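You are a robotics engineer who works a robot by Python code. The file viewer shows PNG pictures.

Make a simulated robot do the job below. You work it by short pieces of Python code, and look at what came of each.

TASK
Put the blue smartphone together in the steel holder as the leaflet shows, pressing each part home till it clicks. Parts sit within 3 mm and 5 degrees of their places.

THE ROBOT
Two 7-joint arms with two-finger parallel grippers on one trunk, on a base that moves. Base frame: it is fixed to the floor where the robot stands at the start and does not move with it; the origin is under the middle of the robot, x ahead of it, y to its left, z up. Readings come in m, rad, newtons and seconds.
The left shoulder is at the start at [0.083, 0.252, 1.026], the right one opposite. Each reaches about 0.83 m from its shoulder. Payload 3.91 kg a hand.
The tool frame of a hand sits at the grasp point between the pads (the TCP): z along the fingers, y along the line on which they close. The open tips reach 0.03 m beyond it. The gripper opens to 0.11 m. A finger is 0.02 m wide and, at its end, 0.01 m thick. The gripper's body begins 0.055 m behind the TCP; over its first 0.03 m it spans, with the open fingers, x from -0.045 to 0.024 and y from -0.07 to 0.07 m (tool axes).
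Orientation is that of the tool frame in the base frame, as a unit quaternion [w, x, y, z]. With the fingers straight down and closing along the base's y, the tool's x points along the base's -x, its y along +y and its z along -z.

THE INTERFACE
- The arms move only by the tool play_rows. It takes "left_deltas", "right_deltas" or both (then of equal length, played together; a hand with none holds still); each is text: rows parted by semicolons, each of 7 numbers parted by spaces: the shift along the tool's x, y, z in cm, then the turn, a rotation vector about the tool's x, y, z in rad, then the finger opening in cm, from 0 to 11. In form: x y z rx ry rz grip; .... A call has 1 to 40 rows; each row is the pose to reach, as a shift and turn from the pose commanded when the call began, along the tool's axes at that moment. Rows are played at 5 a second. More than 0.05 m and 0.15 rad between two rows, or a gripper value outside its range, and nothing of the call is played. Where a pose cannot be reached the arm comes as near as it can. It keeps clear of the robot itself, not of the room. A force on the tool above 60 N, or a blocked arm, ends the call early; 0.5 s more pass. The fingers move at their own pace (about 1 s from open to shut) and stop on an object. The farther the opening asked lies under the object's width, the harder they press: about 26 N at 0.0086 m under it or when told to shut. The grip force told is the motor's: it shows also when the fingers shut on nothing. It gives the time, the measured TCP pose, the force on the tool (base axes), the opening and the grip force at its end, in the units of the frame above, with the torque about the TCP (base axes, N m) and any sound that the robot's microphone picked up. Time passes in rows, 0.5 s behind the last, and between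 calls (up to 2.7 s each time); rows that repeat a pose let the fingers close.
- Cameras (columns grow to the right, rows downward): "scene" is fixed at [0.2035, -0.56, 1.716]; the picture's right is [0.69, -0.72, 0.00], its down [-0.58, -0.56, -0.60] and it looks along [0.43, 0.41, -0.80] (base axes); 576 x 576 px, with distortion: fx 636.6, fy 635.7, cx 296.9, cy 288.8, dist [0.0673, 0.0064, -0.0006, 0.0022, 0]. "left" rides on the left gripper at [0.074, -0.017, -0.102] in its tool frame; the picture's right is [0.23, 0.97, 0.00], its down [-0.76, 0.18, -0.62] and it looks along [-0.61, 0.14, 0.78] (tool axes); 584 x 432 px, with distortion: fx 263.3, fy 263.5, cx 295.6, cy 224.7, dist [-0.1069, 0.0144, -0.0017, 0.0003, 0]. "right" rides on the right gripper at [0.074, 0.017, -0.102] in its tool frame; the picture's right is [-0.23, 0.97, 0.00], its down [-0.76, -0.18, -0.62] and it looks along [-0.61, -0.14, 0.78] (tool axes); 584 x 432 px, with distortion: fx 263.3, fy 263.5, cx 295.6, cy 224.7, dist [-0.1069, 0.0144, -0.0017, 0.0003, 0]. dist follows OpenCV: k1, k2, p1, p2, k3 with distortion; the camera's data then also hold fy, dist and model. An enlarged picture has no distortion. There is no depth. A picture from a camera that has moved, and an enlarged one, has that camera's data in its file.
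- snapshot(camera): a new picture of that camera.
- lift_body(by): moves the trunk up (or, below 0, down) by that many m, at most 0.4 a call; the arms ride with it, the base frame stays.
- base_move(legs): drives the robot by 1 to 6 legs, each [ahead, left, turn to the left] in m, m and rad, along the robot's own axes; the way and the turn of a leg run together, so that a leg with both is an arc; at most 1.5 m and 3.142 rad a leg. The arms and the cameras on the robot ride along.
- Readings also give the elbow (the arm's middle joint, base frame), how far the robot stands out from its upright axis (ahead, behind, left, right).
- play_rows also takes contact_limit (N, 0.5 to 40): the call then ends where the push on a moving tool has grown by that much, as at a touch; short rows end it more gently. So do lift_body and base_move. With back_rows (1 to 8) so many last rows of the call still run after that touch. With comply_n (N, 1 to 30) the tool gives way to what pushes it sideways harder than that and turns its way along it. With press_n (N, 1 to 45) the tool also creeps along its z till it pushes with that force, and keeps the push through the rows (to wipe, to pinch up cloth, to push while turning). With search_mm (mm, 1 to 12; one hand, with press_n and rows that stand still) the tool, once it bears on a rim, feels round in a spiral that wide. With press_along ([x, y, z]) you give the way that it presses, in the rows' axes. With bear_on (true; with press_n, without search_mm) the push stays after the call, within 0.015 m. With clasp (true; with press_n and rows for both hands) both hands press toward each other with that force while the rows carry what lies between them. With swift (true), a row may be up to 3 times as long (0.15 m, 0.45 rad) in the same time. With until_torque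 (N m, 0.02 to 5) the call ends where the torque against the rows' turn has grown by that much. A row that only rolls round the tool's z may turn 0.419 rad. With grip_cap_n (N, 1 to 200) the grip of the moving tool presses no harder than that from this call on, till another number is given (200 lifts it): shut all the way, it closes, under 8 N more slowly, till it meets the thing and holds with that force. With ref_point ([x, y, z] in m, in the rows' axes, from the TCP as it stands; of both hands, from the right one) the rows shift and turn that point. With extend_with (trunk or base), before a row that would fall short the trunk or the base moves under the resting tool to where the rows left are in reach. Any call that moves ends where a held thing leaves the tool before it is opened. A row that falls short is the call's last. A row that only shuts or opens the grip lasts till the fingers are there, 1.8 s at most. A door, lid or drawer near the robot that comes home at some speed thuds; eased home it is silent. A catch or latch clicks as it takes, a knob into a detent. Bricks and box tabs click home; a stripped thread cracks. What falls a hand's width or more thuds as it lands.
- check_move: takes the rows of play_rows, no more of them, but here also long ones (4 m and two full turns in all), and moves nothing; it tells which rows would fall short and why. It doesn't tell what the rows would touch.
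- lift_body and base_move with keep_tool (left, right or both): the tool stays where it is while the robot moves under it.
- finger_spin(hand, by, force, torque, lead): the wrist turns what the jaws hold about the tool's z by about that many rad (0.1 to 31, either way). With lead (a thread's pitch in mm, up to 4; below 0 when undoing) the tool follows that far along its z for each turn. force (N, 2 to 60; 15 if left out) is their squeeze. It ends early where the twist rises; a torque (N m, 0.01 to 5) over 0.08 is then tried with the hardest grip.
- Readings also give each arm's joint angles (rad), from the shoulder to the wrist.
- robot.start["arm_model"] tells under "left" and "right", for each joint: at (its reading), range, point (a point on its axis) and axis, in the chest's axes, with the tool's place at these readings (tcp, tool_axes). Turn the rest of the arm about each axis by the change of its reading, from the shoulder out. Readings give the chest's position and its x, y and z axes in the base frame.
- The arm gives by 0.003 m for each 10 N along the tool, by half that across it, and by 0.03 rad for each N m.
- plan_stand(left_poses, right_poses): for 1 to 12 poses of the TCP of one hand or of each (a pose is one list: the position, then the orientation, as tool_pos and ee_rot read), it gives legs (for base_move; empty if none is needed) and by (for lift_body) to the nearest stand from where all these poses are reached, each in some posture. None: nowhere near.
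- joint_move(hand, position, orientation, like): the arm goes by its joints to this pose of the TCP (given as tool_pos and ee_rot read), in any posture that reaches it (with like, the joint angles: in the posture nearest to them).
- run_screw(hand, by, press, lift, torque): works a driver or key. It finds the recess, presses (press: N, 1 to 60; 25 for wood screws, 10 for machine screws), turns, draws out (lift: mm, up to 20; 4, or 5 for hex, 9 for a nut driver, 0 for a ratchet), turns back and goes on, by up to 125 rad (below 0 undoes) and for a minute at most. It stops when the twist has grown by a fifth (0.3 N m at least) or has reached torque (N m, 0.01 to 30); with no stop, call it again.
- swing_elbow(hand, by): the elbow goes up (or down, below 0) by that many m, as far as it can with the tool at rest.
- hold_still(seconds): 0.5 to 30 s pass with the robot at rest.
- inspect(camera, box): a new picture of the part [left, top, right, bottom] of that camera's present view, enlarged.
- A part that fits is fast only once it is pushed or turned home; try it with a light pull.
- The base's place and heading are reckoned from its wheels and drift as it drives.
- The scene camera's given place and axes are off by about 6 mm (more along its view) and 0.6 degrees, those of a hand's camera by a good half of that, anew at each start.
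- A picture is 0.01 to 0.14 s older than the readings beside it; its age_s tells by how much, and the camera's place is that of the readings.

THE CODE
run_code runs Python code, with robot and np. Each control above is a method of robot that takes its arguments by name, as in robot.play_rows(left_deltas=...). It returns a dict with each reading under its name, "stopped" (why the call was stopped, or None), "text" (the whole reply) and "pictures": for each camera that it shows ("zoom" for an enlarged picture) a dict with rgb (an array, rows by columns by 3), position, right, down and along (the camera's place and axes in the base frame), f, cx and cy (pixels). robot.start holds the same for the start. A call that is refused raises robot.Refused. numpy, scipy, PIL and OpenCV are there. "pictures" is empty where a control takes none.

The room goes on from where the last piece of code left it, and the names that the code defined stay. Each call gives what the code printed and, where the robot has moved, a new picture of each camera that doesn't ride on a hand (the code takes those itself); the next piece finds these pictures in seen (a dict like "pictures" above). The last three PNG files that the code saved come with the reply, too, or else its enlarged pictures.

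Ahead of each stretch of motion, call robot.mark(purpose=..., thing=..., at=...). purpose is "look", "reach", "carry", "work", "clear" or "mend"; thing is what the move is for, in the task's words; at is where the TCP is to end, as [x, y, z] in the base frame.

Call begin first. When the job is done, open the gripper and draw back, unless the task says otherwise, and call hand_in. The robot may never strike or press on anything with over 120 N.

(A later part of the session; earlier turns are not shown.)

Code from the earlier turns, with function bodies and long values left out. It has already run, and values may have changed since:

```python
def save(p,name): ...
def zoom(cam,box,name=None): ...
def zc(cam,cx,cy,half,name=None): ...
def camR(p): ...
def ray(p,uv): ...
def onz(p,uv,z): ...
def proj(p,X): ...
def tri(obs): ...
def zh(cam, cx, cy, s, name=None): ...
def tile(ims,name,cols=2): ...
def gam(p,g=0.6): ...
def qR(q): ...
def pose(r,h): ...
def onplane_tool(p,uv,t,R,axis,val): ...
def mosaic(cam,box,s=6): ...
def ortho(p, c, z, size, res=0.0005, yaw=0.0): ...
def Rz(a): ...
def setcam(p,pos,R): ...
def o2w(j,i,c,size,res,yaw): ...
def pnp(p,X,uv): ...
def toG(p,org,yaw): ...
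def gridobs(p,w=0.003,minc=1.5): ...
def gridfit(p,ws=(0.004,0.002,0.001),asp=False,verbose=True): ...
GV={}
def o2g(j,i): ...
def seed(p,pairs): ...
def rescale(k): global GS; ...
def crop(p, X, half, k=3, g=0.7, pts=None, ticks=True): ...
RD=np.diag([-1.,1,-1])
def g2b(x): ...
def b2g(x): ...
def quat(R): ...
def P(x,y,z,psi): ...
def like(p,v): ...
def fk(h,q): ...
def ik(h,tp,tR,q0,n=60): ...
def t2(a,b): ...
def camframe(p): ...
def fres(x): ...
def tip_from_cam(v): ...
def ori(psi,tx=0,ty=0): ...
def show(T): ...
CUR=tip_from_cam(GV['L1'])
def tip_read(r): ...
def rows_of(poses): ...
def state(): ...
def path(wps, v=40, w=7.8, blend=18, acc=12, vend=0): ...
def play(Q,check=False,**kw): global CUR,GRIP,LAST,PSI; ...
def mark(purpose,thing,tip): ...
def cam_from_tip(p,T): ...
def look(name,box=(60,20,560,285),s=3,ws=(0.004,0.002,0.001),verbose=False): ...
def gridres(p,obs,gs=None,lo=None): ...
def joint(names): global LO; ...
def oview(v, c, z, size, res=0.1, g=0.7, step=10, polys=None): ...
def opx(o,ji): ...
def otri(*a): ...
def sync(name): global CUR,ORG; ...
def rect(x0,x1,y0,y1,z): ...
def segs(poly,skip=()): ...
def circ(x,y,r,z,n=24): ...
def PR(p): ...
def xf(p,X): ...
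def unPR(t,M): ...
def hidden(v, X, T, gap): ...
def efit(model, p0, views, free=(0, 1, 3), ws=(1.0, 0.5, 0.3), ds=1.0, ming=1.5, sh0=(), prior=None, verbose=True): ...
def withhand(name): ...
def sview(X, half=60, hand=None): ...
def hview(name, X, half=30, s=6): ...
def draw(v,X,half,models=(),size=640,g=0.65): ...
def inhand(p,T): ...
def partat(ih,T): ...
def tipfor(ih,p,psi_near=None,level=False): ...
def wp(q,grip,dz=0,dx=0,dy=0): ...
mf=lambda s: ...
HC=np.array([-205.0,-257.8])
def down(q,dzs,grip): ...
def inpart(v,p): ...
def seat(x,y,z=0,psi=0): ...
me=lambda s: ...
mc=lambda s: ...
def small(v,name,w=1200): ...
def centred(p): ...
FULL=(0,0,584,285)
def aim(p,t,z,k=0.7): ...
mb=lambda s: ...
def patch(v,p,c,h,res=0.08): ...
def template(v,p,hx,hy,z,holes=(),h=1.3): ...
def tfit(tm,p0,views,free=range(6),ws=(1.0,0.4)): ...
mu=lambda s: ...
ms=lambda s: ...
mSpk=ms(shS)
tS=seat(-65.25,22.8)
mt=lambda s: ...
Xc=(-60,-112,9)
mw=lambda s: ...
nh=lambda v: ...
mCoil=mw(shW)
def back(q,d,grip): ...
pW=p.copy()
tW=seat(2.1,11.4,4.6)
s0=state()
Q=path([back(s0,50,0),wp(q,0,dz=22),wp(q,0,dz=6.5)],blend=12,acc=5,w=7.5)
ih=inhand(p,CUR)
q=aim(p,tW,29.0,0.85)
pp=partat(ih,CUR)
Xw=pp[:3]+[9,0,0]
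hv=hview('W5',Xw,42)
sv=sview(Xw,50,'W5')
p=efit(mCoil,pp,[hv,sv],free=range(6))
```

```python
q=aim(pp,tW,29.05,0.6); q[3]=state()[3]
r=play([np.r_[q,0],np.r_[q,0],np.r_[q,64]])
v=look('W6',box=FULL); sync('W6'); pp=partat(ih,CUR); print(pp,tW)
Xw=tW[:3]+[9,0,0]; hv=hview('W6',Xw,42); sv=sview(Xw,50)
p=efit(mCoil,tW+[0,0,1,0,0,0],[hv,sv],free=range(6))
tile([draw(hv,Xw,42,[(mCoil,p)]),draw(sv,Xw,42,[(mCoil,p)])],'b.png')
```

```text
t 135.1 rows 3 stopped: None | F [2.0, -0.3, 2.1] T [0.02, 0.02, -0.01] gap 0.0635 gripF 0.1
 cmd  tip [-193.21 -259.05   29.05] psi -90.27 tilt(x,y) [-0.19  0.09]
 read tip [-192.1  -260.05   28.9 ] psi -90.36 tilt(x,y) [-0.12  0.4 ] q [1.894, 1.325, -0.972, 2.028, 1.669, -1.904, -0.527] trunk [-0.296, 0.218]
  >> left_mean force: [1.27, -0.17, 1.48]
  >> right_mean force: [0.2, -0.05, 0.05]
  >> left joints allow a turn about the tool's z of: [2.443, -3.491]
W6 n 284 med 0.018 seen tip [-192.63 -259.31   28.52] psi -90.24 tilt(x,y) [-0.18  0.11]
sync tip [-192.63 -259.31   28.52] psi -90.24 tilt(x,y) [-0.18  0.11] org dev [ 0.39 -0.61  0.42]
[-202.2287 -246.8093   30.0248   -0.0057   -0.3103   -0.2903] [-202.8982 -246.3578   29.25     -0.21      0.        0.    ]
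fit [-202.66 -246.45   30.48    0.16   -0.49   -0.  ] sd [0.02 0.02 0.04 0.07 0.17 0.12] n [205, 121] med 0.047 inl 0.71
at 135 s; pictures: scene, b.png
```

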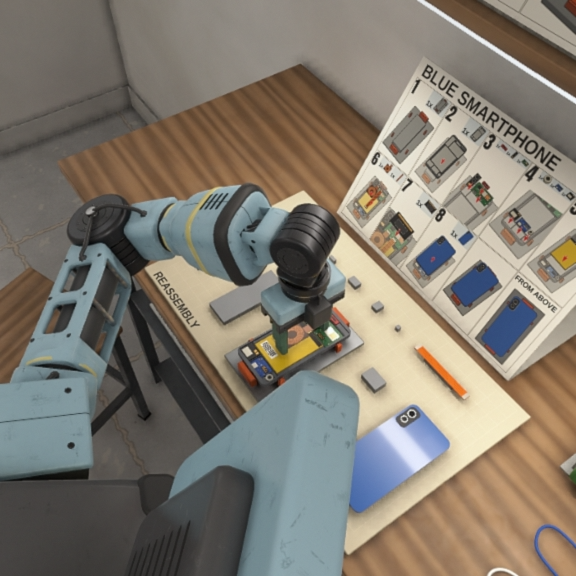

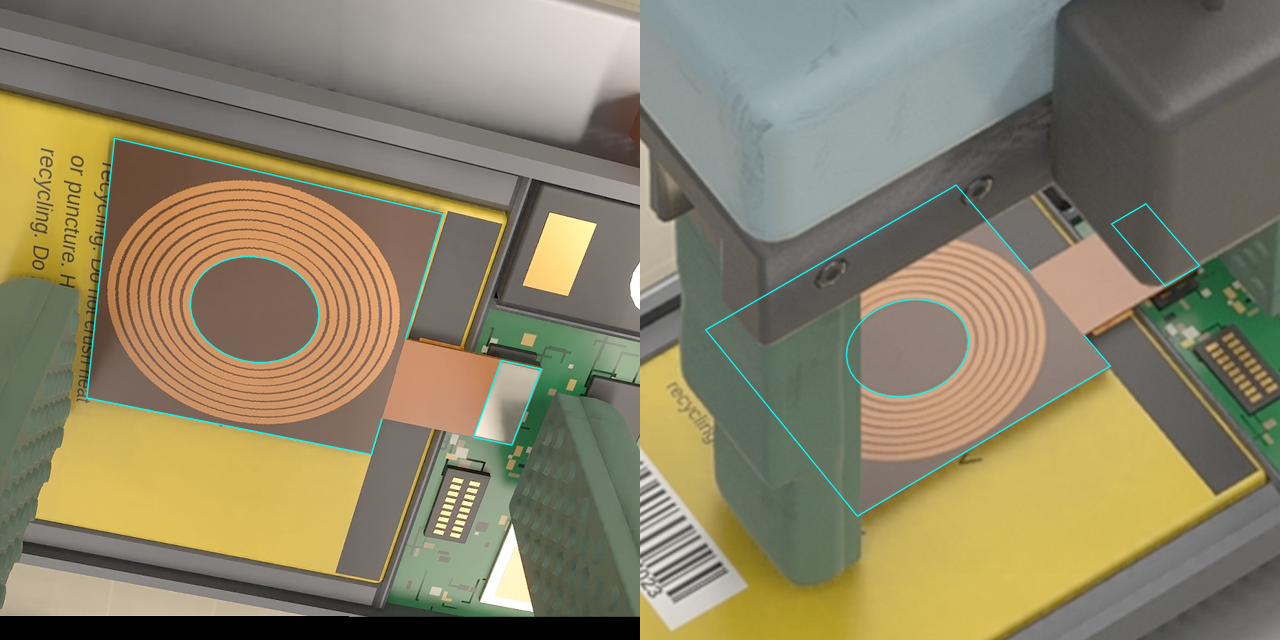

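```python
q=seat(19.0,6.0,4.5,-90); mark('work','charging coil',q); s0=state()
Q=np.vstack([np.r_[s0[:2],33.5,s0[3:6],64],np.r_[(s0[:2]+q[:2])/2,34.5,q[3:6],64],down(q,(5,2.5,0,-2.0,-3.6),26)])
Q=np.vstack([Q[:2],down(q,(5,),45),Q[2:]])
r=play(Q)
v=look('W7',box=FULL); small(v,'a.png',800)
hv=hview('W7',Xw,42); p=efit(mCoil,tW,[hv],free=(0,1,3)); print(tW)
vs=[nh(GV['C1']),GV['S0'],nh(GV['C3'])]
tile([oview(v_,(-50,-415),10.6,(120,24),0.085,step=5) for v_ in vs],'b.png',1)
```

```text
t 139.1 rows 8 stopped: None | F [1.8, 0.8, 10.3] T [0.08, 0.09, -0.04] gap 0.0249 gripF 0.0
 cmd  tip [-186.02 -251.82   25.55] psi -90.21 tilt(x,y) [0. 0.]
 read tip [-187.69 -251.34   29.34] psi -90.36 tilt(x,y) [ 0.03 -0.32] q [1.887, 1.333, -0.965, 2.009, 1.655, -1.902, -0.56] trunk [-0.296, 0.218]
  >> left joints allow a turn about the tool's z of: [2.443, -3.491]
  >> heard: snap
W7 n 325 med 0.021 seen tip [-187.03 -251.92   29.16] psi -90.31 tilt(x,y) [-0.07 -0.33]
fit [-203.01 -246.1    29.25    0.25    0.      0.  ] sd [0.02 0.02 0.07] n [129] med 0.026 inl 0.77
[-202.8982 -246.3578   29.25     -0.21      0.        0.    ]
at 139 s; pictures: scene, a.png, b.png
```

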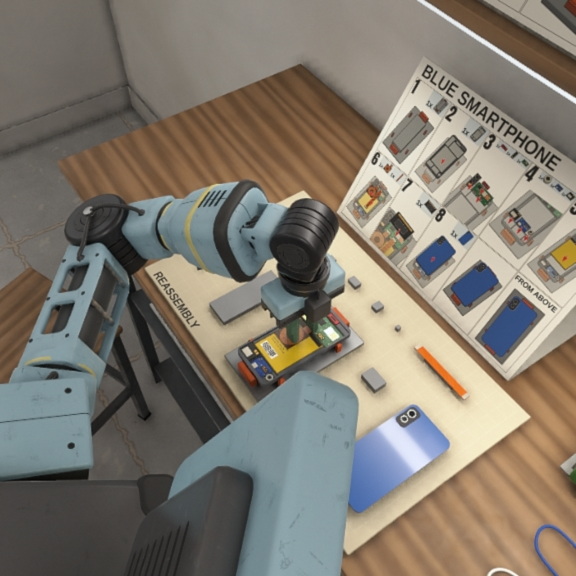

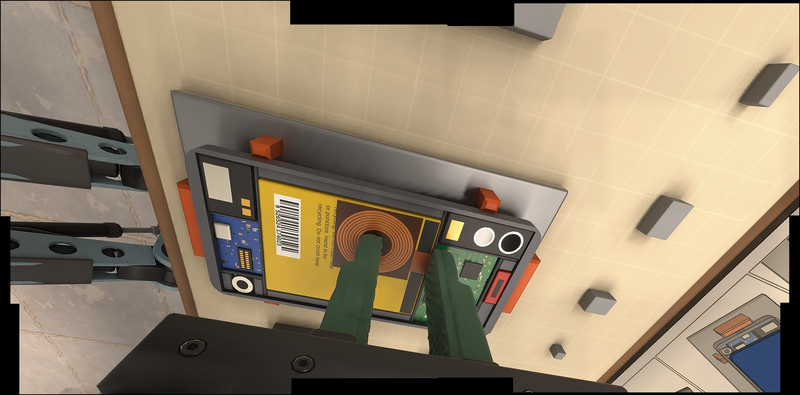

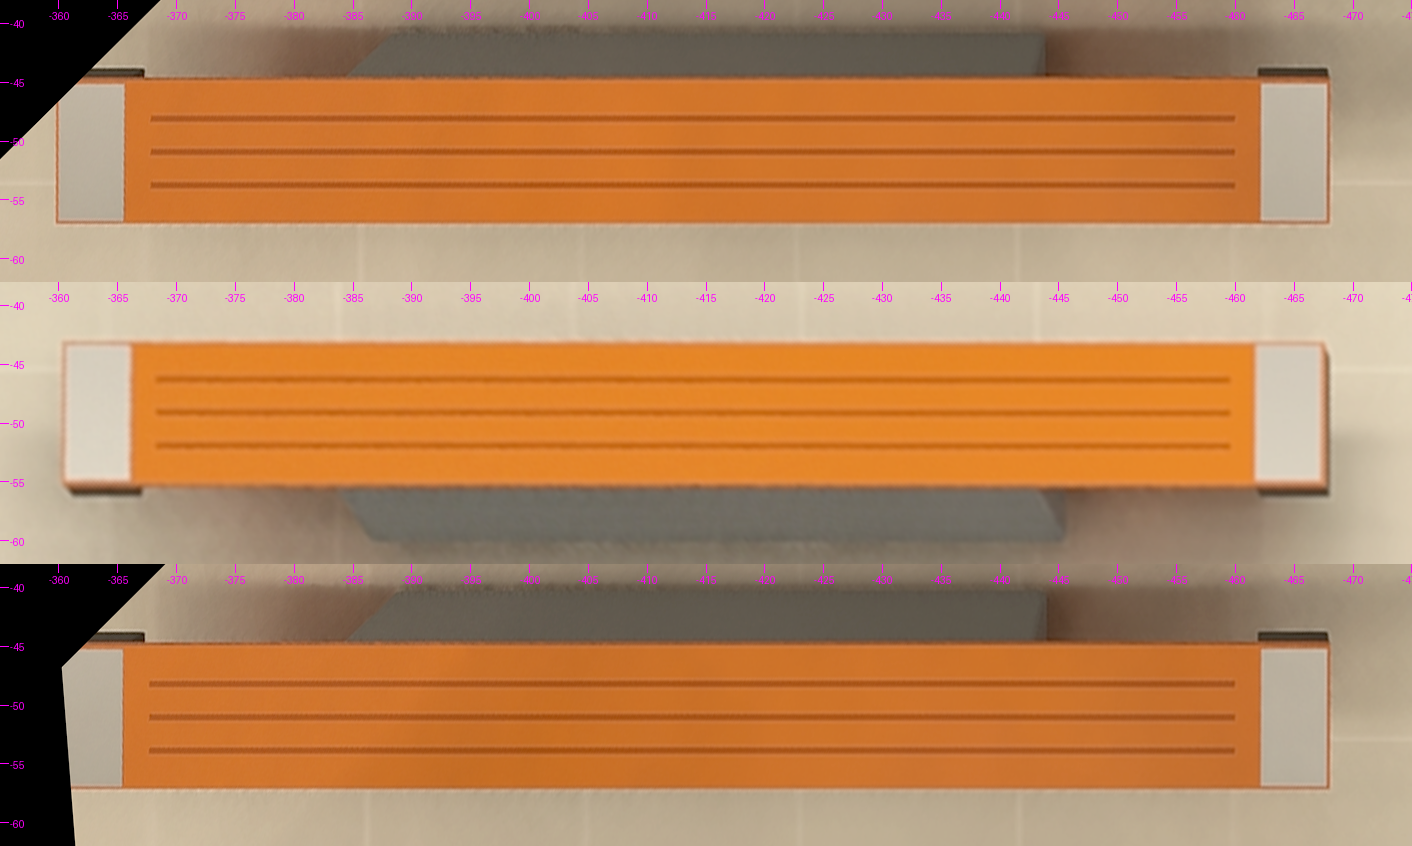

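```python
mx=lambda s:segs(rect(s[0],s[1],-s[2],s[2],0.1))+segs(rect(-s[1],-s[0],-s[2],s[2],0.1))+[((-47,k*s[3],-0.1),(47,k*s[3],-0.1)) for k in (1,-1)]
p=efit(mx,(-50.05,-413.9,12.3,-90,0,0),vs+[nh(GV['U1']),nh(GV['M1'])],free=(0,1,2,3),sh0=(47.75,53.4,5.85,6.05),ws=(0.6,0.4,0.25)); pX=p[:6]; shX=p[6:]; mFlex=mx(shX)
ihX=(np.array([0,-0.13,-1.2]),RD.copy()); qp=tipfor(ihX,pX,-90); s0=state(); print(qp)
mark('reach','flex cable',qp)
Q=path([(s0[0],s0[1],50,-90,24),wp(qp,22,dz=33),wp(qp,22,dz=9)],blend=14,acc=6,v=36); r=play(Q)
v=look('X1',box=FULL); sync('X1'); small(v,'a.png')
p=efit(mFlex,pX,[withhand('X1'),GV['S0']],free=range(6)); print(inhand(p,CUR))
```

```text
fit [ -50.01 -414.36   12.21  -90.03    0.      0.     47.72   53.44    6.      6.07] sd [0.01 0.01 0.01 0.01 0.01 0.02 0.03 0.01] n [248, 252, 236, 208, 84] med 0.019 inl 0.92
[ -49.8784 -414.3636   11.0091  -90.0316    0.        0.    ]
t 142.0 rows 13 stopped: None | F [-0.9, -0.2, 0.6] T [-0.02, 0.01, 0.0] gap 0.022 gripF 0.1
 cmd  tip [ -49.88 -414.36   20.01] psi -90.03 tilt(x,y) [0. 0.]
 read tip [ -51.51 -414.61   20.04] psi -90.36 tilt(x,y) [0.16 0.02] q [2.178, 0.724, -1.349, 1.33, 1.527, -1.803, -0.628] trunk [-0.296, 0.218]
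  >> left joints allow a turn about the tool's z of: [2.269, -3.665]
X1 n 223 med 0.015 seen tip [ -51.38 -415.02   20.48] psi -90.30 tilt(x,y) [-0.   -0.05]
sync tip [ -51.38 -415.02   20.48] psi -90.30 tilt(x,y) [-0.   -0.05] org dev [ 0.15  0.35 -0.43]
fit [ -50.   -414.36   12.19  -90.      0.07   -0.01] sd [0.01 0.02 0.03 0.02 0.05 0.15] n [244, 256] med 0.018 inl 0.89
(array([0.6642, 1.3689, 8.294 ]), array([[-1.    ,  0.0054, -0.0012],
       [ 0.0054,  1.    ,  0.0008],
       [ 0.0012,  0.0008, -1.    ]]))
at 142 s; pictures: scene, a.png
```

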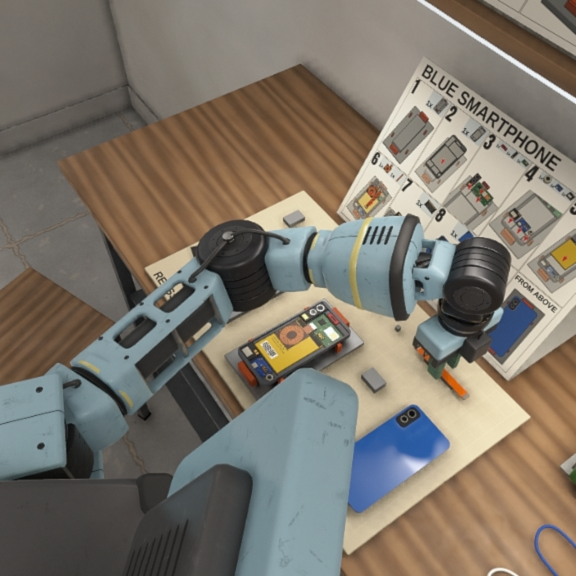

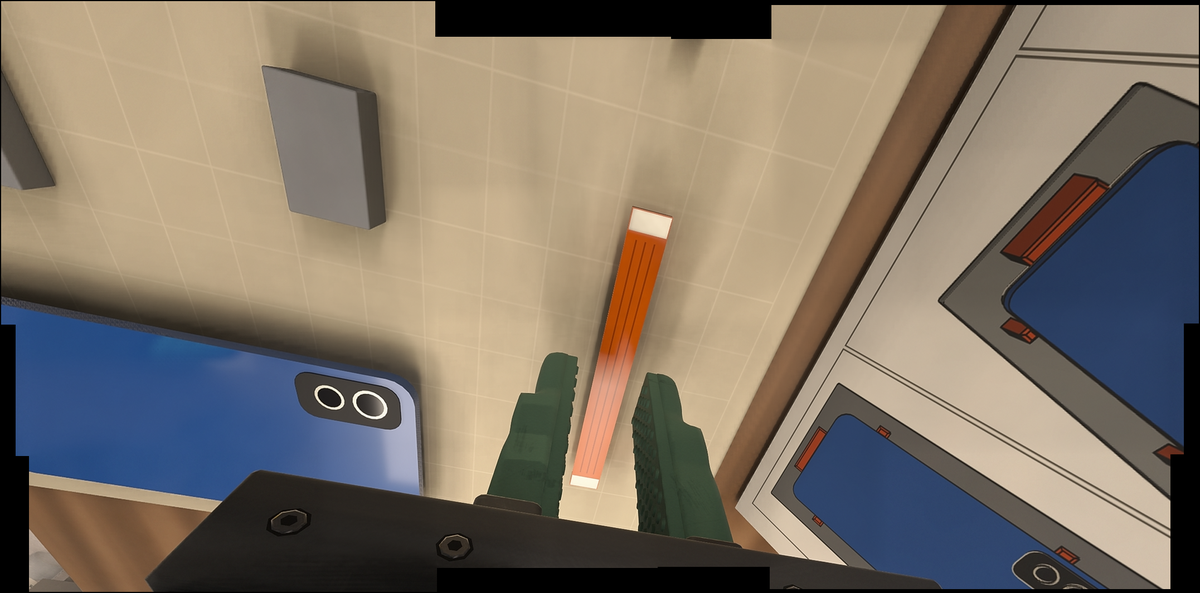

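```python
pX=p.copy(); pX[4:]=0; qp=tipfor(ihX,pX,-90); qp[2]=10.9; qp[0]-=0.25
Q=down(qp,(6.2,2,0),22); Q=np.vstack([Q,np.r_[Q[-1,:6],0]])
r=play(Q,grip_cap_n=7.5)
v=look('X2',box=FULL); sync('X2')
hv=hview('X2',pX[:3],(15,58)); sv=sview(pX[:3],60,'X2')
p=efit(mFlex,centred(pX),[hv,sv],free=range(6)); ih=inhand(p,CUR); print(ih)
tile([draw(hv,pX[:3]+[0,12,0],62,[(mFlex,p)],size=760),draw(sv,pX[:3],60,[(mFlex,p)],size=760)],'b.png')
```

```text
t 143.7 rows 4 stopped: None | F [1.2, -0.2, 0.2] T [0.0, 0.02, 0.03] gap 0.0117 gripF 5.7
 cmd  tip [ -50.12 -414.36   10.9 ] psi -90.00 tilt(x,y) [0. 0.]
 read tip [ -49.72 -414.41   10.35] psi -89.79 tilt(x,y) [0.16 0.02] q [2.161, 0.726, -1.349, 1.33, 1.517, -1.789, -0.621] trunk [-0.296, 0.218]
  >> left joints allow a turn about the tool's z of: [2.269, -3.665]
X2 n 224 med 0.014 seen tip [ -50.42 -414.55   10.05] psi -89.74 tilt(x,y) [ 0.07 -0.05]
sync tip [ -50.42 -414.55   10.05] psi -89.74 tilt(x,y) [ 0.07 -0.05] org dev [0.55 0.01 0.18]
fit [ -50.47 -414.37   12.06  -89.78    0.26   -0.3 ] sd [0.02 0.05 0.12 0.04 0.2  0.48] n [137, 82] med 0.016 inl 0.85
(array([ 0.1802, -0.0535, -2.0042]), array([[-1.    , -0.0006, -0.0033],
       [-0.0006,  1.    , -0.0044],
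       [ 0.0033, -0.0044, -1.    ]]))
at 144 s; pictures: scene, b.png
```

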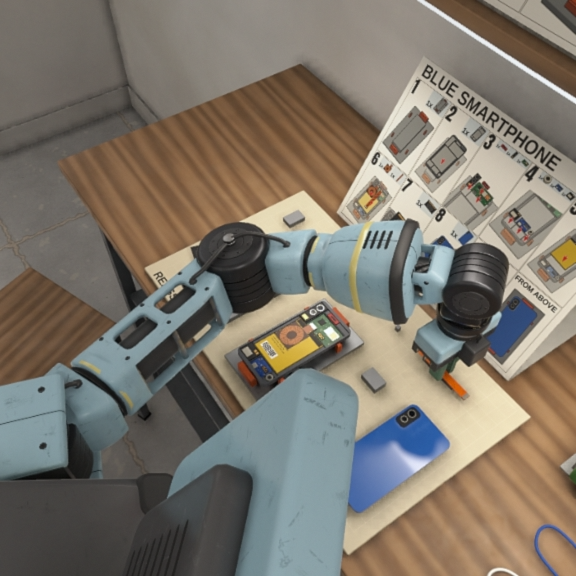

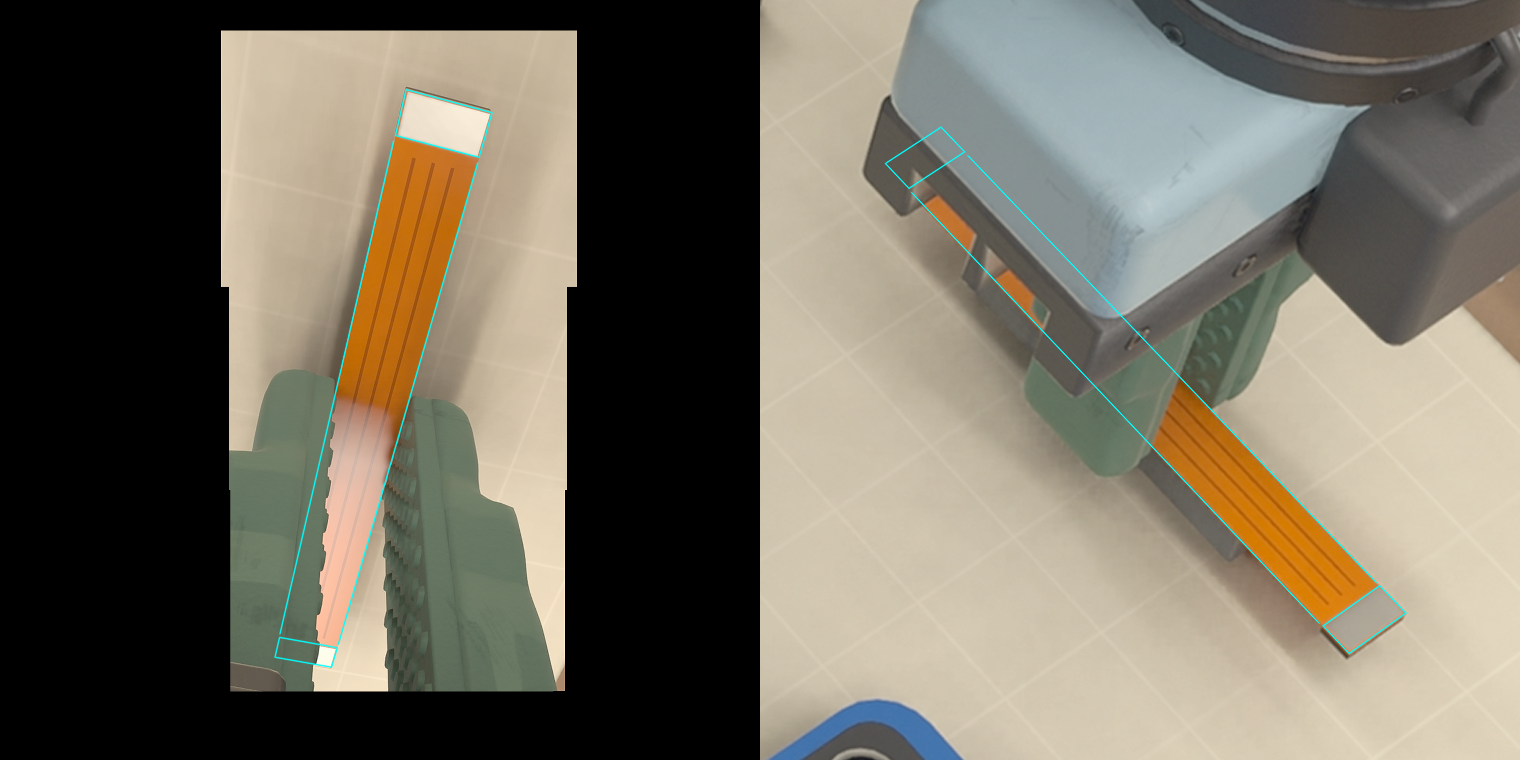

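```python
tX=seat(-12.45,-14.05,4.6); q=tipfor(ih,tX,0,level=True); q[0]-=0.4; s0=state(); print(q)
mark('carry','flex cable',q)
Q=path([wp(s0,0,dz=36),wp(q,0,dz=20),wp(q,0,dz=6.5)],blend=12,acc=5,v=36); r=play(Q)
v=look('X3',box=FULL); sync('X3')
pp=partat(ih,CUR); hv=hview('X3',pp[:3],(58,18)); sv=sview(pp[:3],60,'X3')
p=efit(mFlex,pp,[hv,sv],free=range(6)); print(inhand(p,CUR),tX)
tile([draw(hv,pp[:3]+[-12,0,0],62,[(mFlex,p)],size=760),draw(sv,pp[:3],66,[(mFlex,p)],size=760)],'b.png')
```

```text
[-217.7611 -271.7013   27.2458   -0.1734    0.        0.    ]
t 148.2 rows 20 stopped: None | F [0.0, 0.4, 0.7] T [0.03, -0.03, 0.03] gap 0.0117 gripF 6.0
 cmd  tip [-217.76 -271.7    33.75] psi -0.17 tilt(x,y) [0. 0.]
 read tip [-217.76 -270.94   34.34] psi -0.47 tilt(x,y) [-0.02  0.23] q [2.168, 1.361, -1.264, 2.117, 1.744, -1.841, 1.119] trunk [-0.296, 0.218]
  >> left joints allow a turn about the tool's z of: [4.014, -1.745]
X3 n 454 med 0.018 seen tip [-217.08 -270.46   33.66] psi -0.37 tilt(x,y) [0.13 0.14]
sync tip [-217.08 -270.46   33.66] psi -0.37 tilt(x,y) [0.13 0.14] org dev [-0.67 -0.35  0.58]
fit [-217.1  -270.53   35.62   -0.47    0.06   -0.36] sd [0.04 0.03 0.18 0.06 0.41 0.32] n [137, 106] med 0.035 inl 0.89
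(array([ 0.0237, -0.0718, -1.9547]), array([[-1.    , -0.0017,  0.0087],
       [-0.0017,  1.    ,  0.0011],
       [-0.0087,  0.0011, -1.    ]])) [-217.5414 -271.7543   29.25     -0.21      0.        0.    ]
at 148 s; pictures: scene, b.png
```

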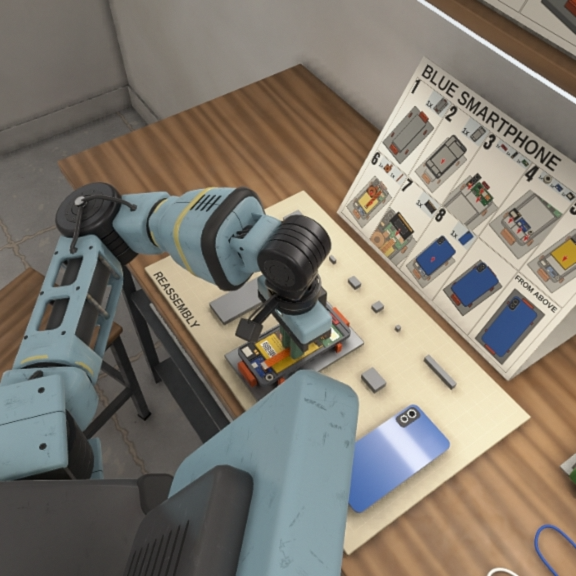

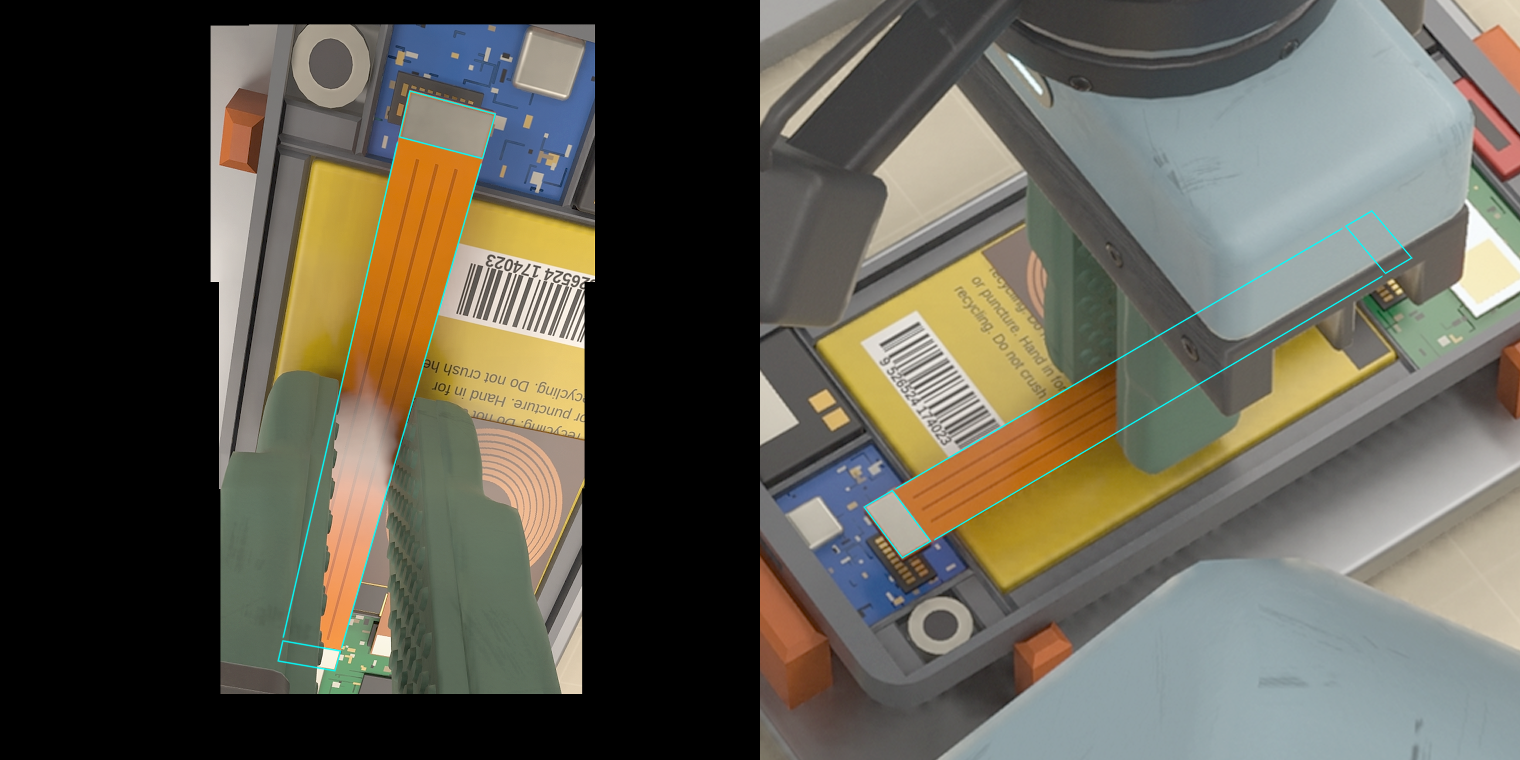

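```python
ih=inhand(p,CUR); q=aim(p,tX,29.7,0.8); q[3]-=0.08
r=play(down(q,(2.5,0.7,0),0))
v=look('X4',box=FULL); sync('X4'); p=partat(ih,CUR); print(p,tX); small(v,'a.png',800)
```

```text
t 149.1 rows 3 stopped: None | F [-1.1, -0.6, 0.6] T [0.01, -0.03, 0.03] gap 0.0117 gripF 5.6
 cmd  tip [-217.43 -271.43   29.7 ] psi -0.19 tilt(x,y) [0.13 0.14]
 read tip [-216.6  -270.14   29.34] psi -0.47 tilt(x,y) [0.09 0.24] q [2.161, 1.363, -1.265, 2.122, 1.737, -1.833, 1.121] trunk [-0.296, 0.218]
  >> left joints allow a turn about the tool's z of: [4.014, -1.745]
X4 n 426 med 0.018 seen tip [-217.45 -271.03   30.18] psi -0.41 tilt(x,y) [0.15 0.14]
sync tip [-217.45 -271.03   30.18] psi -0.41 tilt(x,y) [0.15 0.14] org dev [ 0.81  0.55 -0.8 ]
[-217.4675 -271.1034   32.1329   -0.5104    0.084    -0.3548] [-217.5414 -271.7543   29.25     -0.21      0.        0.    ]
at 149 s; pictures: scene, a.png
```

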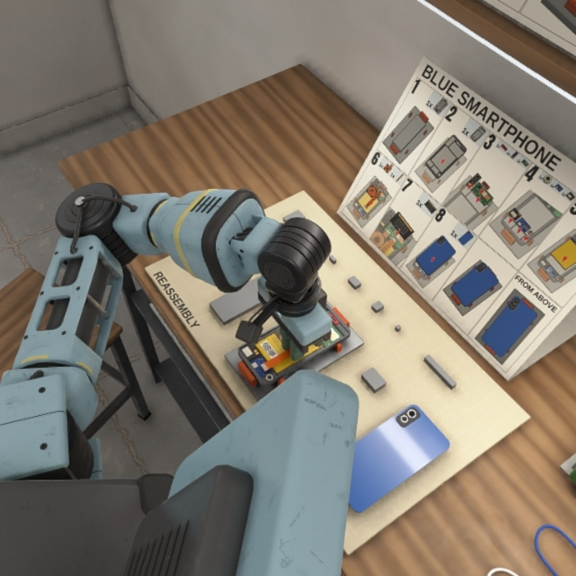

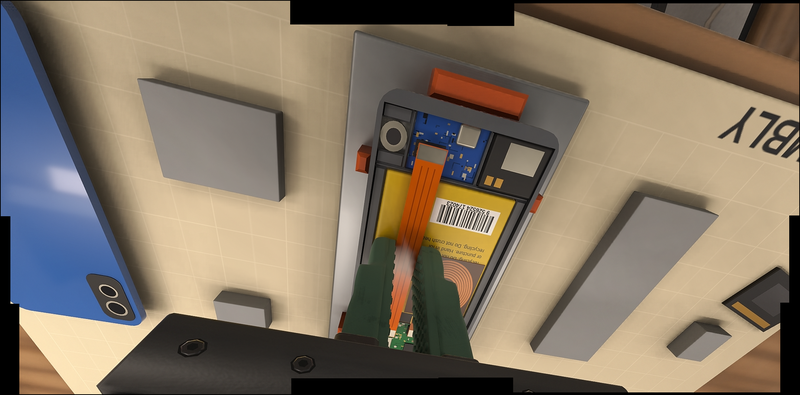

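```python
q=state()[:6]; q[1]-=0.2; q[2]-=0.2
r=play([np.r_[q,0],np.r_[q,0],np.r_[q,18]])
v=look('X5',box=FULL); sync('X5'); print(partat(ih,CUR),tX)
hv=hview('X5',tX[:3],(58,18)); sv=sview(tX[:3],60,'X5')
p=efit(mFlex,tX+[0,0,1.2,0,0,0],[hv,sv],free=range(6))
tile([draw(hv,tX[:3]+[-12,0,0],62,[(mFlex,p)],size=760),draw(sv,tX[:3],66,[(mFlex,p)],size=760)],'b.png')
```

```text
t 149.9 rows 3 stopped: None | F [-0.2, -0.8, 0.0] T [-0.01, 0.0, -0.01] gap 0.0177 gripF 0.0
 cmd  tip [-217.45 -271.23   29.98] psi -0.41 tilt(x,y) [0.15 0.14]
 read tip [-216.79 -270.22   29.28] psi -0.47 tilt(x,y) [0.09 0.24] q [2.161, 1.363, -1.265, 2.122, 1.737, -1.831, 1.121] trunk [-0.296, 0.218]
  >> left_mean force: [0.14, -0.16, 0.03]
  >> right_mean force: [-0.22, -0.26, 0.22]
  >> left joints allow a turn about the tool's z of: [4.014, -1.745]
X5 n 423 med 0.018 seen tip [-217.58 -271.15   29.74] psi -0.40 tilt(x,y) [0.15 0.15]
sync tip [-217.58 -271.15   29.74] psi -0.40 tilt(x,y) [0.15 0.15] org dev [ 0.71  0.73 -0.32]
[-217.601  -271.2259   31.6961   -0.5009    0.0803   -0.3532] [-217.5414 -271.7543   29.25     -0.21      0.        0.    ]
fit [-217.63 -271.24   30.32   -0.45    0.07   -0.26] sd [0.04 0.03 0.16 0.05 0.41 0.31] n [184, 114] med 0.028 inl 0.90
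at 150 s; pictures: scene, b.png
```

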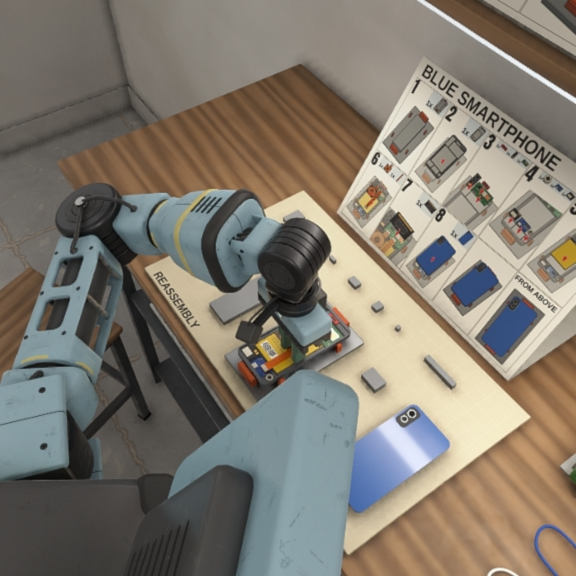

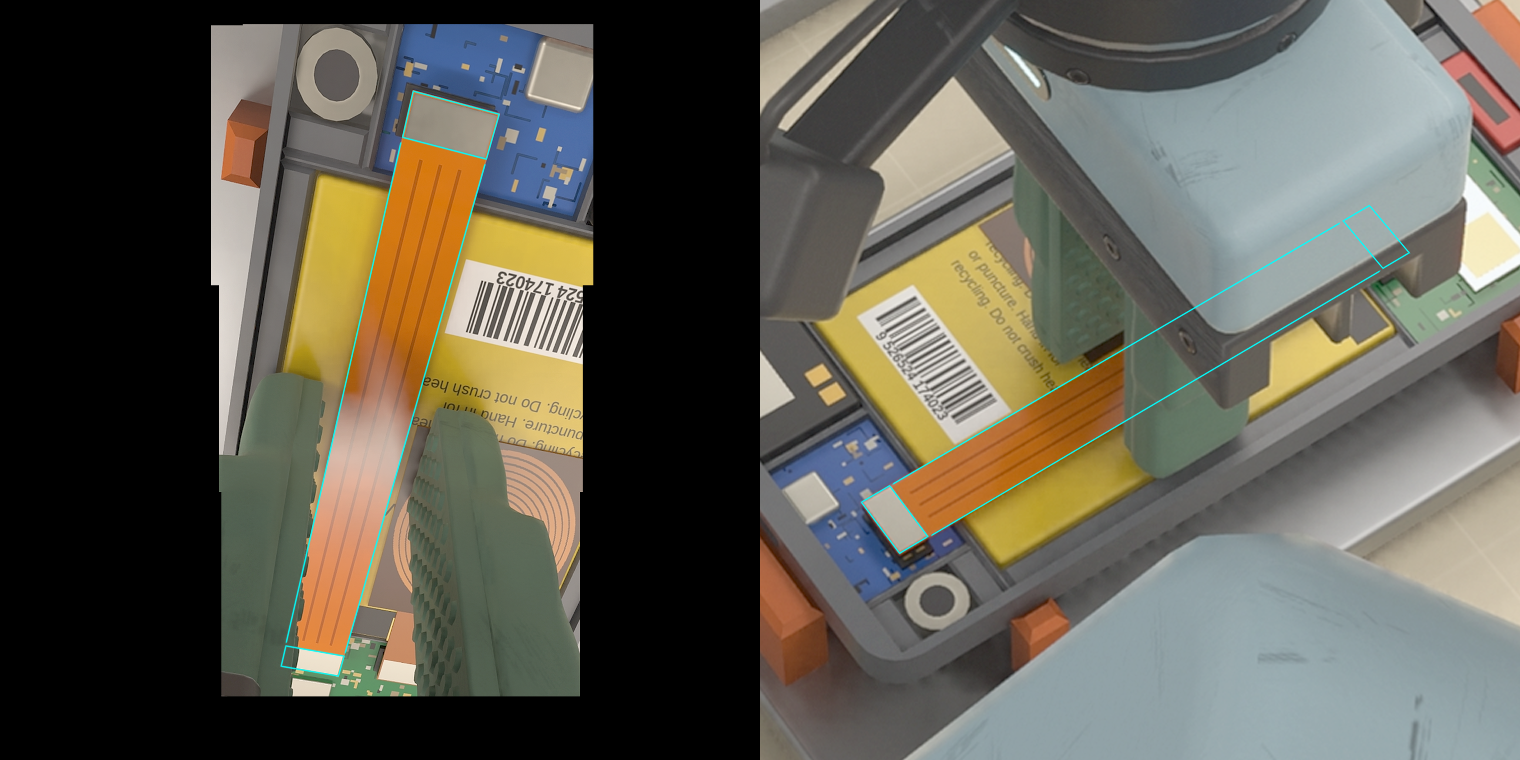

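```python
q=seat(-12.45,-17.6,4.5); mark('work','flex cable',q); s0=state()
Q=np.vstack([np.r_[s0[:2],33.3,s0[3:6],18],down(q,(4.5,),18),down(q,(4.5,2.3,0,-2.0,-3.7),0)])
r=play(Q)
v=look('X6',box=FULL)
hv=hview('X6',tX[:3],(58,18)); sv=sview(tX[:3],60,'X6')
p=efit(mFlex,tX,[hv,sv],free=range(6))
Xa=(-222,-17,3); svA=sview(Xa,40)
tile([oview(v_,Xa,3.0,(76,60),0.11,step=10,g=0.55) for v_ in (GV['L2'],GV['L5'],svA,GV['K3'])],'a.png')
tile([draw(v_,Xa,36,g=0.5) for v_ in (GV['K3'],GV['X3'],svA,GV['L4'])],'b.png')
```

```text
t 152.4 rows 7 stopped: None | F [-0.2, 0.4, 9.3] T [0.07, 0.02, -0.01] gap 0.0 gripF 0.1
 cmd  tip [-217.55 -275.3    25.45] psi -0.21 tilt(x,y) [0. 0.]
 read tip [-218.77 -276.73   29.12] psi -0.00 tilt(x,y) [-0.08 -0.35] q [2.154, 1.356, -1.26, 2.131, 1.73, -1.82, 1.143] trunk [-0.296, 0.218]
  >> left joints allow a turn about the tool's z of: [4.014, -1.745]
  >> heard: snap
X6 n 417 med 0.020 seen tip [-217.77 -275.91   29.14] psi 0.16 tilt(x,y) [-0.15 -0.41]
fit [-217.48 -271.38   28.15   -0.26    2.62    0.53] sd [0.04 0.06 0.19 0.1  0.4  0.36] n [105, 105] med 0.024 inl 0.87
at 152 s; pictures: scene, a.png, b.png
```

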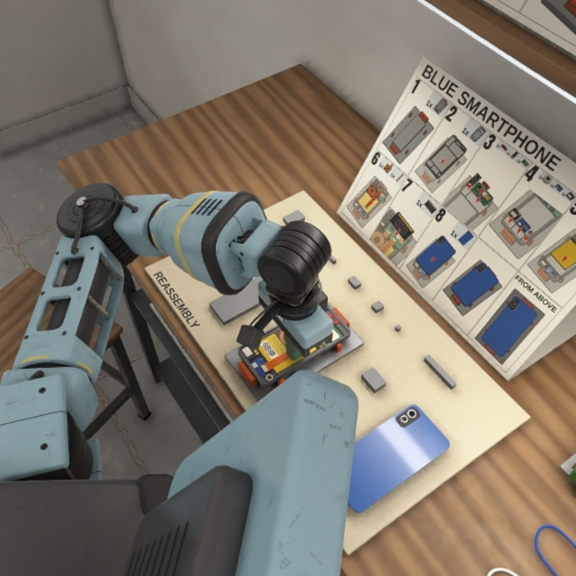

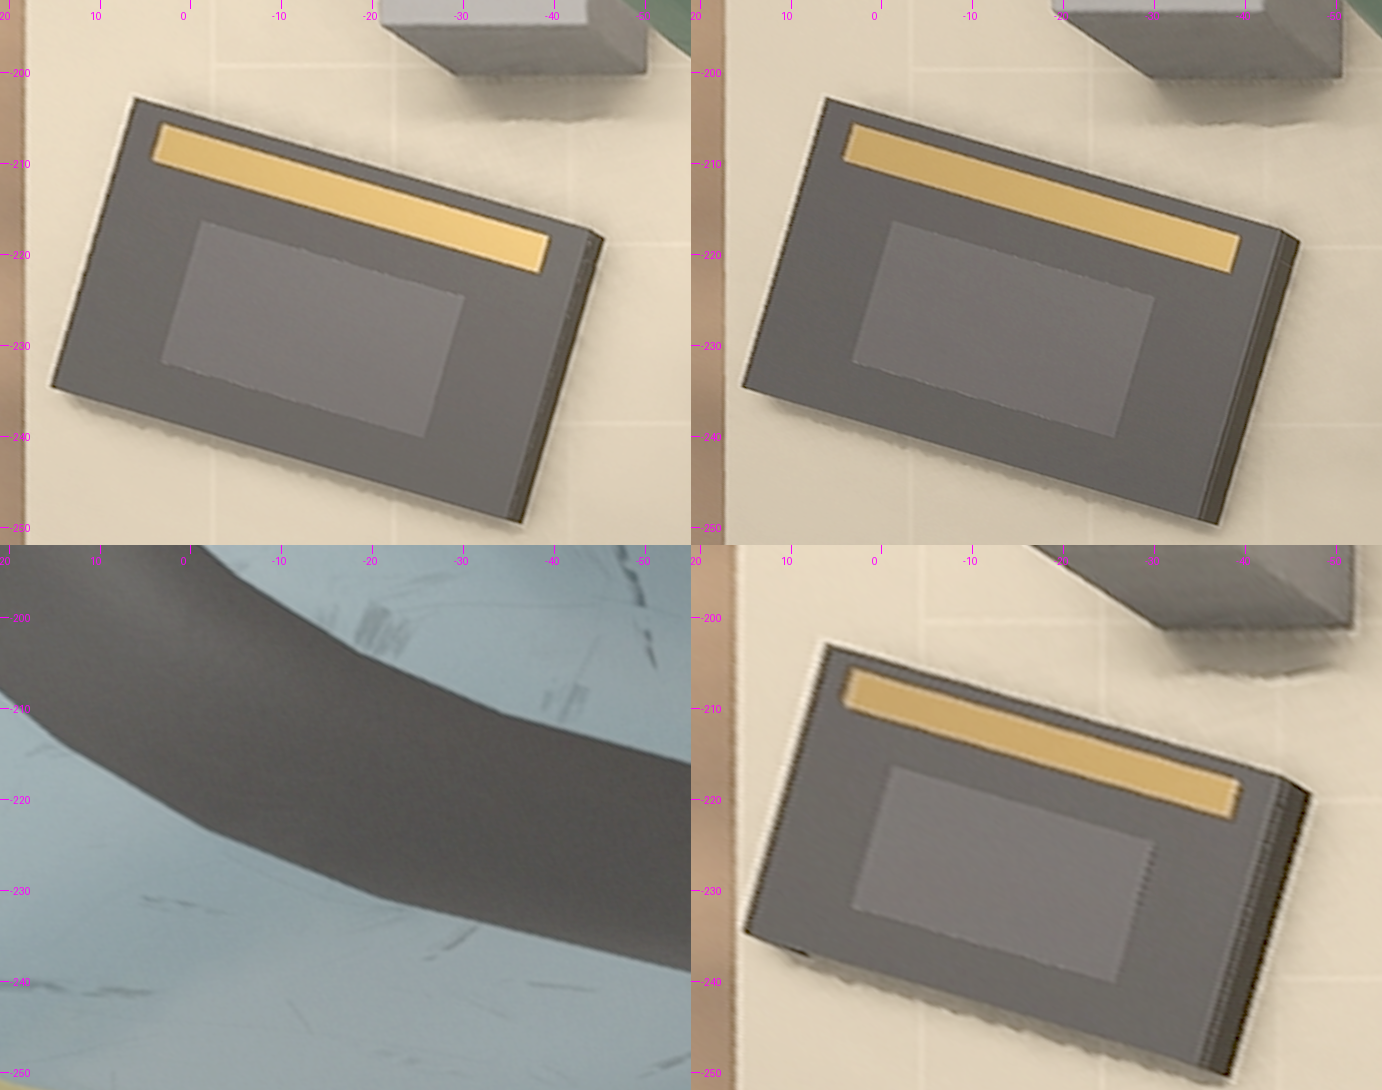

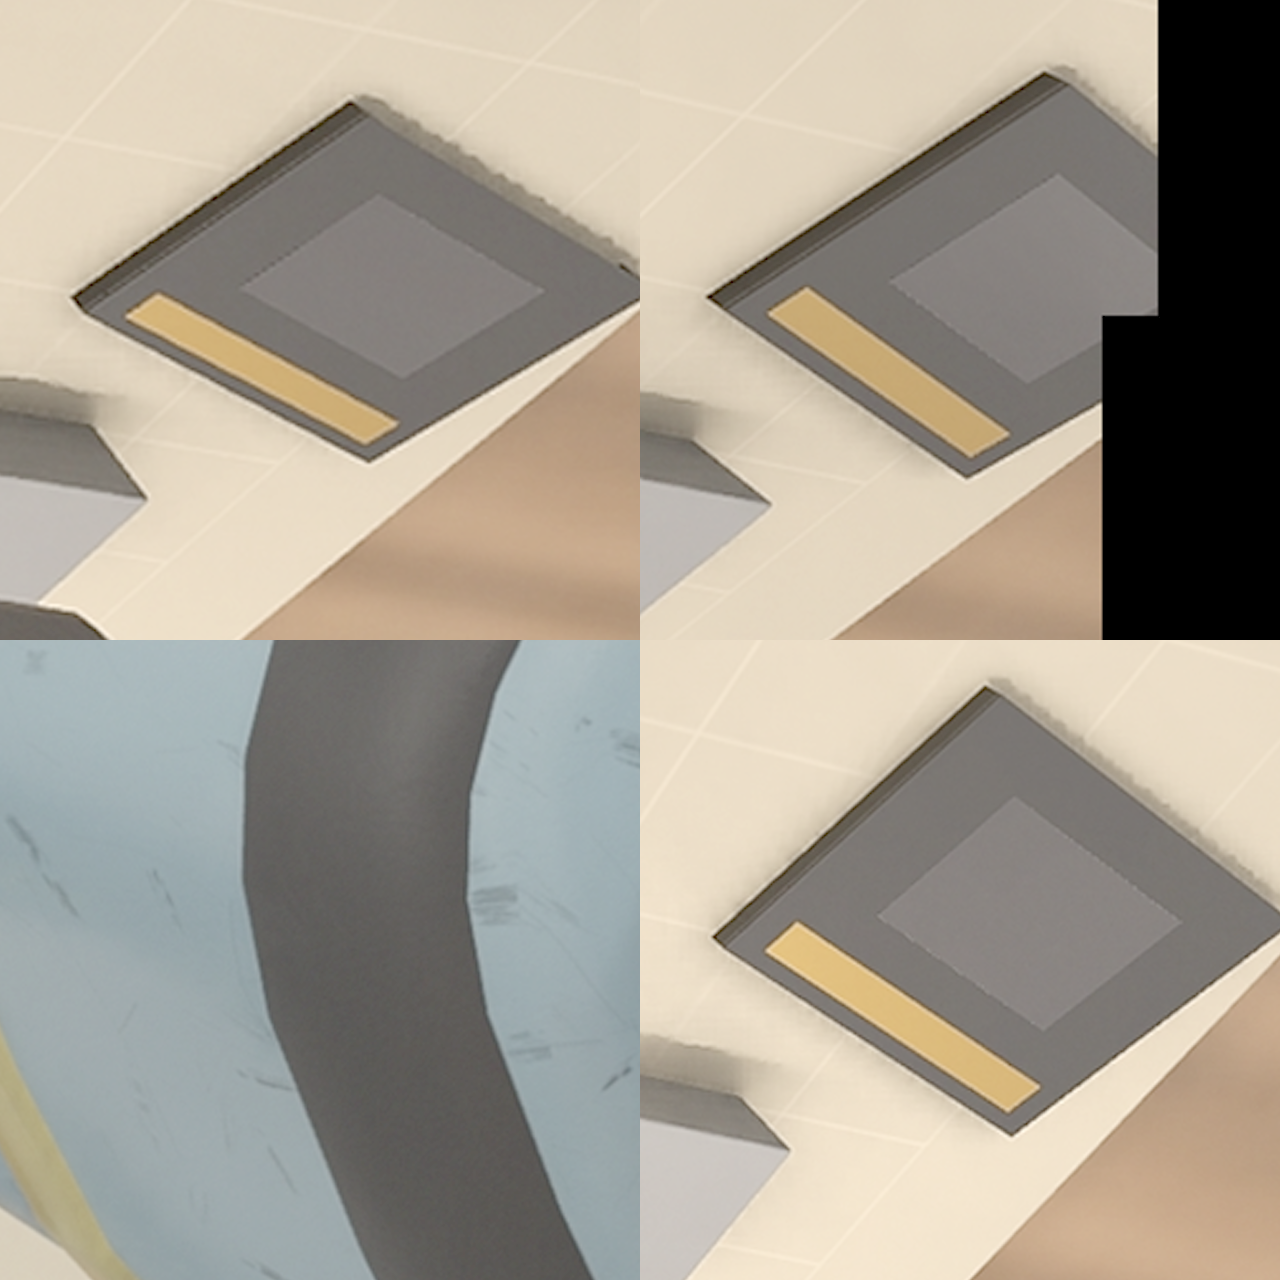

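```python
ma=lambda s:segs(rect(-s[0],s[0],-s[1],s[1],s[2]),skip=(0,))+segs(rect(s[3],s[4],-s[5],s[5],s[2]+0.1))+segs(rect(s[6],s[7],-s[8],s[8],s[2]+0.05))
p=efit(ma,(-225.9,-14.4,0,-16,0,0),[nh(GV['L2']),nh(GV['L5']),nh(GV['L0']),nh(GV['K3'])],sh0=(16.55,26.15,3.0,10.5,14.6,22.1,-10.2,6,15),ws=(0.8,0.5,0.3)); pA=p[:6]; shA=p[6:]; mAnt=ma(shA)
ihA=(np.array([0,-0.13,1.3]),RD.copy()); qp=tipfor(ihA,pA,-16); s0=state(); print(qp)
mark('reach','antenna plate',qp)
Q=path([(s0[0],s0[1],52,0,8),wp(qp,63,dz=42),wp(qp,63,dz=10)],blend=14,acc=6,v=38); play(Q,check=True); r=play(Q)
v=look('A1',box=FULL); sync('A1'); small(v,'a.png')
hv=hview('A1',pA[:3],34); p=efit(ma,pA,[hv,nh(GV['L5'])],sh0=shA); pA=p[:6]; shA=p[6:]; mAnt=ma(shA); print(inhand(pA,CUR))
sv=sview((*HC,29),100)
print('flex',efit(mFlex,tX,[sv])-tX); print('coil',efit(mCoil,tW,[sv])-tW); print('spk',efit(mSpk,tS,[sv])-tS)
tile([draw(hv,pA[:3],40,[(mAnt,pA)],size=760),draw(sv,(*HC,29),90,size=760)],'b.png')
```

```text
fit [-225.84  -13.99    0.    -16.2     0.      0.     16.68   26.05    2.92   10.46   14.62   22.1   -10.55    5.62   15.05] sd [0.01 0.02 0.02 0.01 0.02 0.02 0.01 0.01 0.03 0.02 0.01 0.01] n [325, 325, 325, 325] med 0.020 inl 0.95
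[-225.7992  -13.8616    1.3     -16.1985    0.        0.    ]
15 rows; every row is in reach
t 155.7 rows 15 stopped: None | F [0.1, 0.2, -0.1] T [-0.02, 0.06, -0.01] gap 0.0625 gripF 0.1
 cmd  tip [-225.8   -13.86   11.3 ] psi -16.20 tilt(x,y) [0. 0.]
 read tip [-226.19  -13.58   11.72] psi -16.06 tilt(x,y) [-0.35 -0.1 ] q [2.21, 1.859, -1.388, 1.805, 1.616, -1.794, 0.019] trunk [-0.296, 0.218]
  >> left joints allow a turn about the tool's z of: [2.967, -2.967]
A1 n 167 med 0.011 seen tip [-226.62  -14.13   11.08] psi -15.90 tilt(x,y) [-0.31 -0.14]
sync tip [-226.62  -14.13   11.08] psi -15.90 tilt(x,y) [-0.31 -0.14] org dev [0.45 0.24 0.61]
fit [-225.83  -14.02    0.    -16.19    0.      0.     16.66   26.17    3.02   10.44   14.58   22.05  -10.51    5.6    15.04] sd [0.01 0.02 0.02 0.01 0.03 0.03 0.02 0.02 0.04 0.02 0.02 0.02] n [325, 325] med 0.017 inl 0.86
(array([-0.6884,  0.3763, 11.0773]), array([[-1.    , -0.005 , -0.0038],
       [-0.005 ,  1.    , -0.0046],
       [ 0.0038, -0.0046, -1.    ]]))
fit [-217.58 -271.69   29.25   -0.37    0.      0.  ] sd [0.02 0.01 0.02] n [256] med 0.029 inl 0.64
flex [-0.0361  0.0691  0.     -0.1624  0.      0.    ]
fit [-203.01 -246.26   29.25    0.34    0.      0.  ] sd [0.02 0.03 0.09] n [204] med 0.119 inl 0.51
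coil [-0.1149  0.0939  0.      0.5508  0.      0.    ]
fit [-270.17 -234.92   24.65   -0.32    0.      0.  ] sd [0.03 0.02 0.19] n [158] med 0.074 inl 0.66
spk [ 0.0395 -0.2128  0.     -0.1064  0.      0.    ]
at 156 s; pictures: scene, a.png, b.png
```

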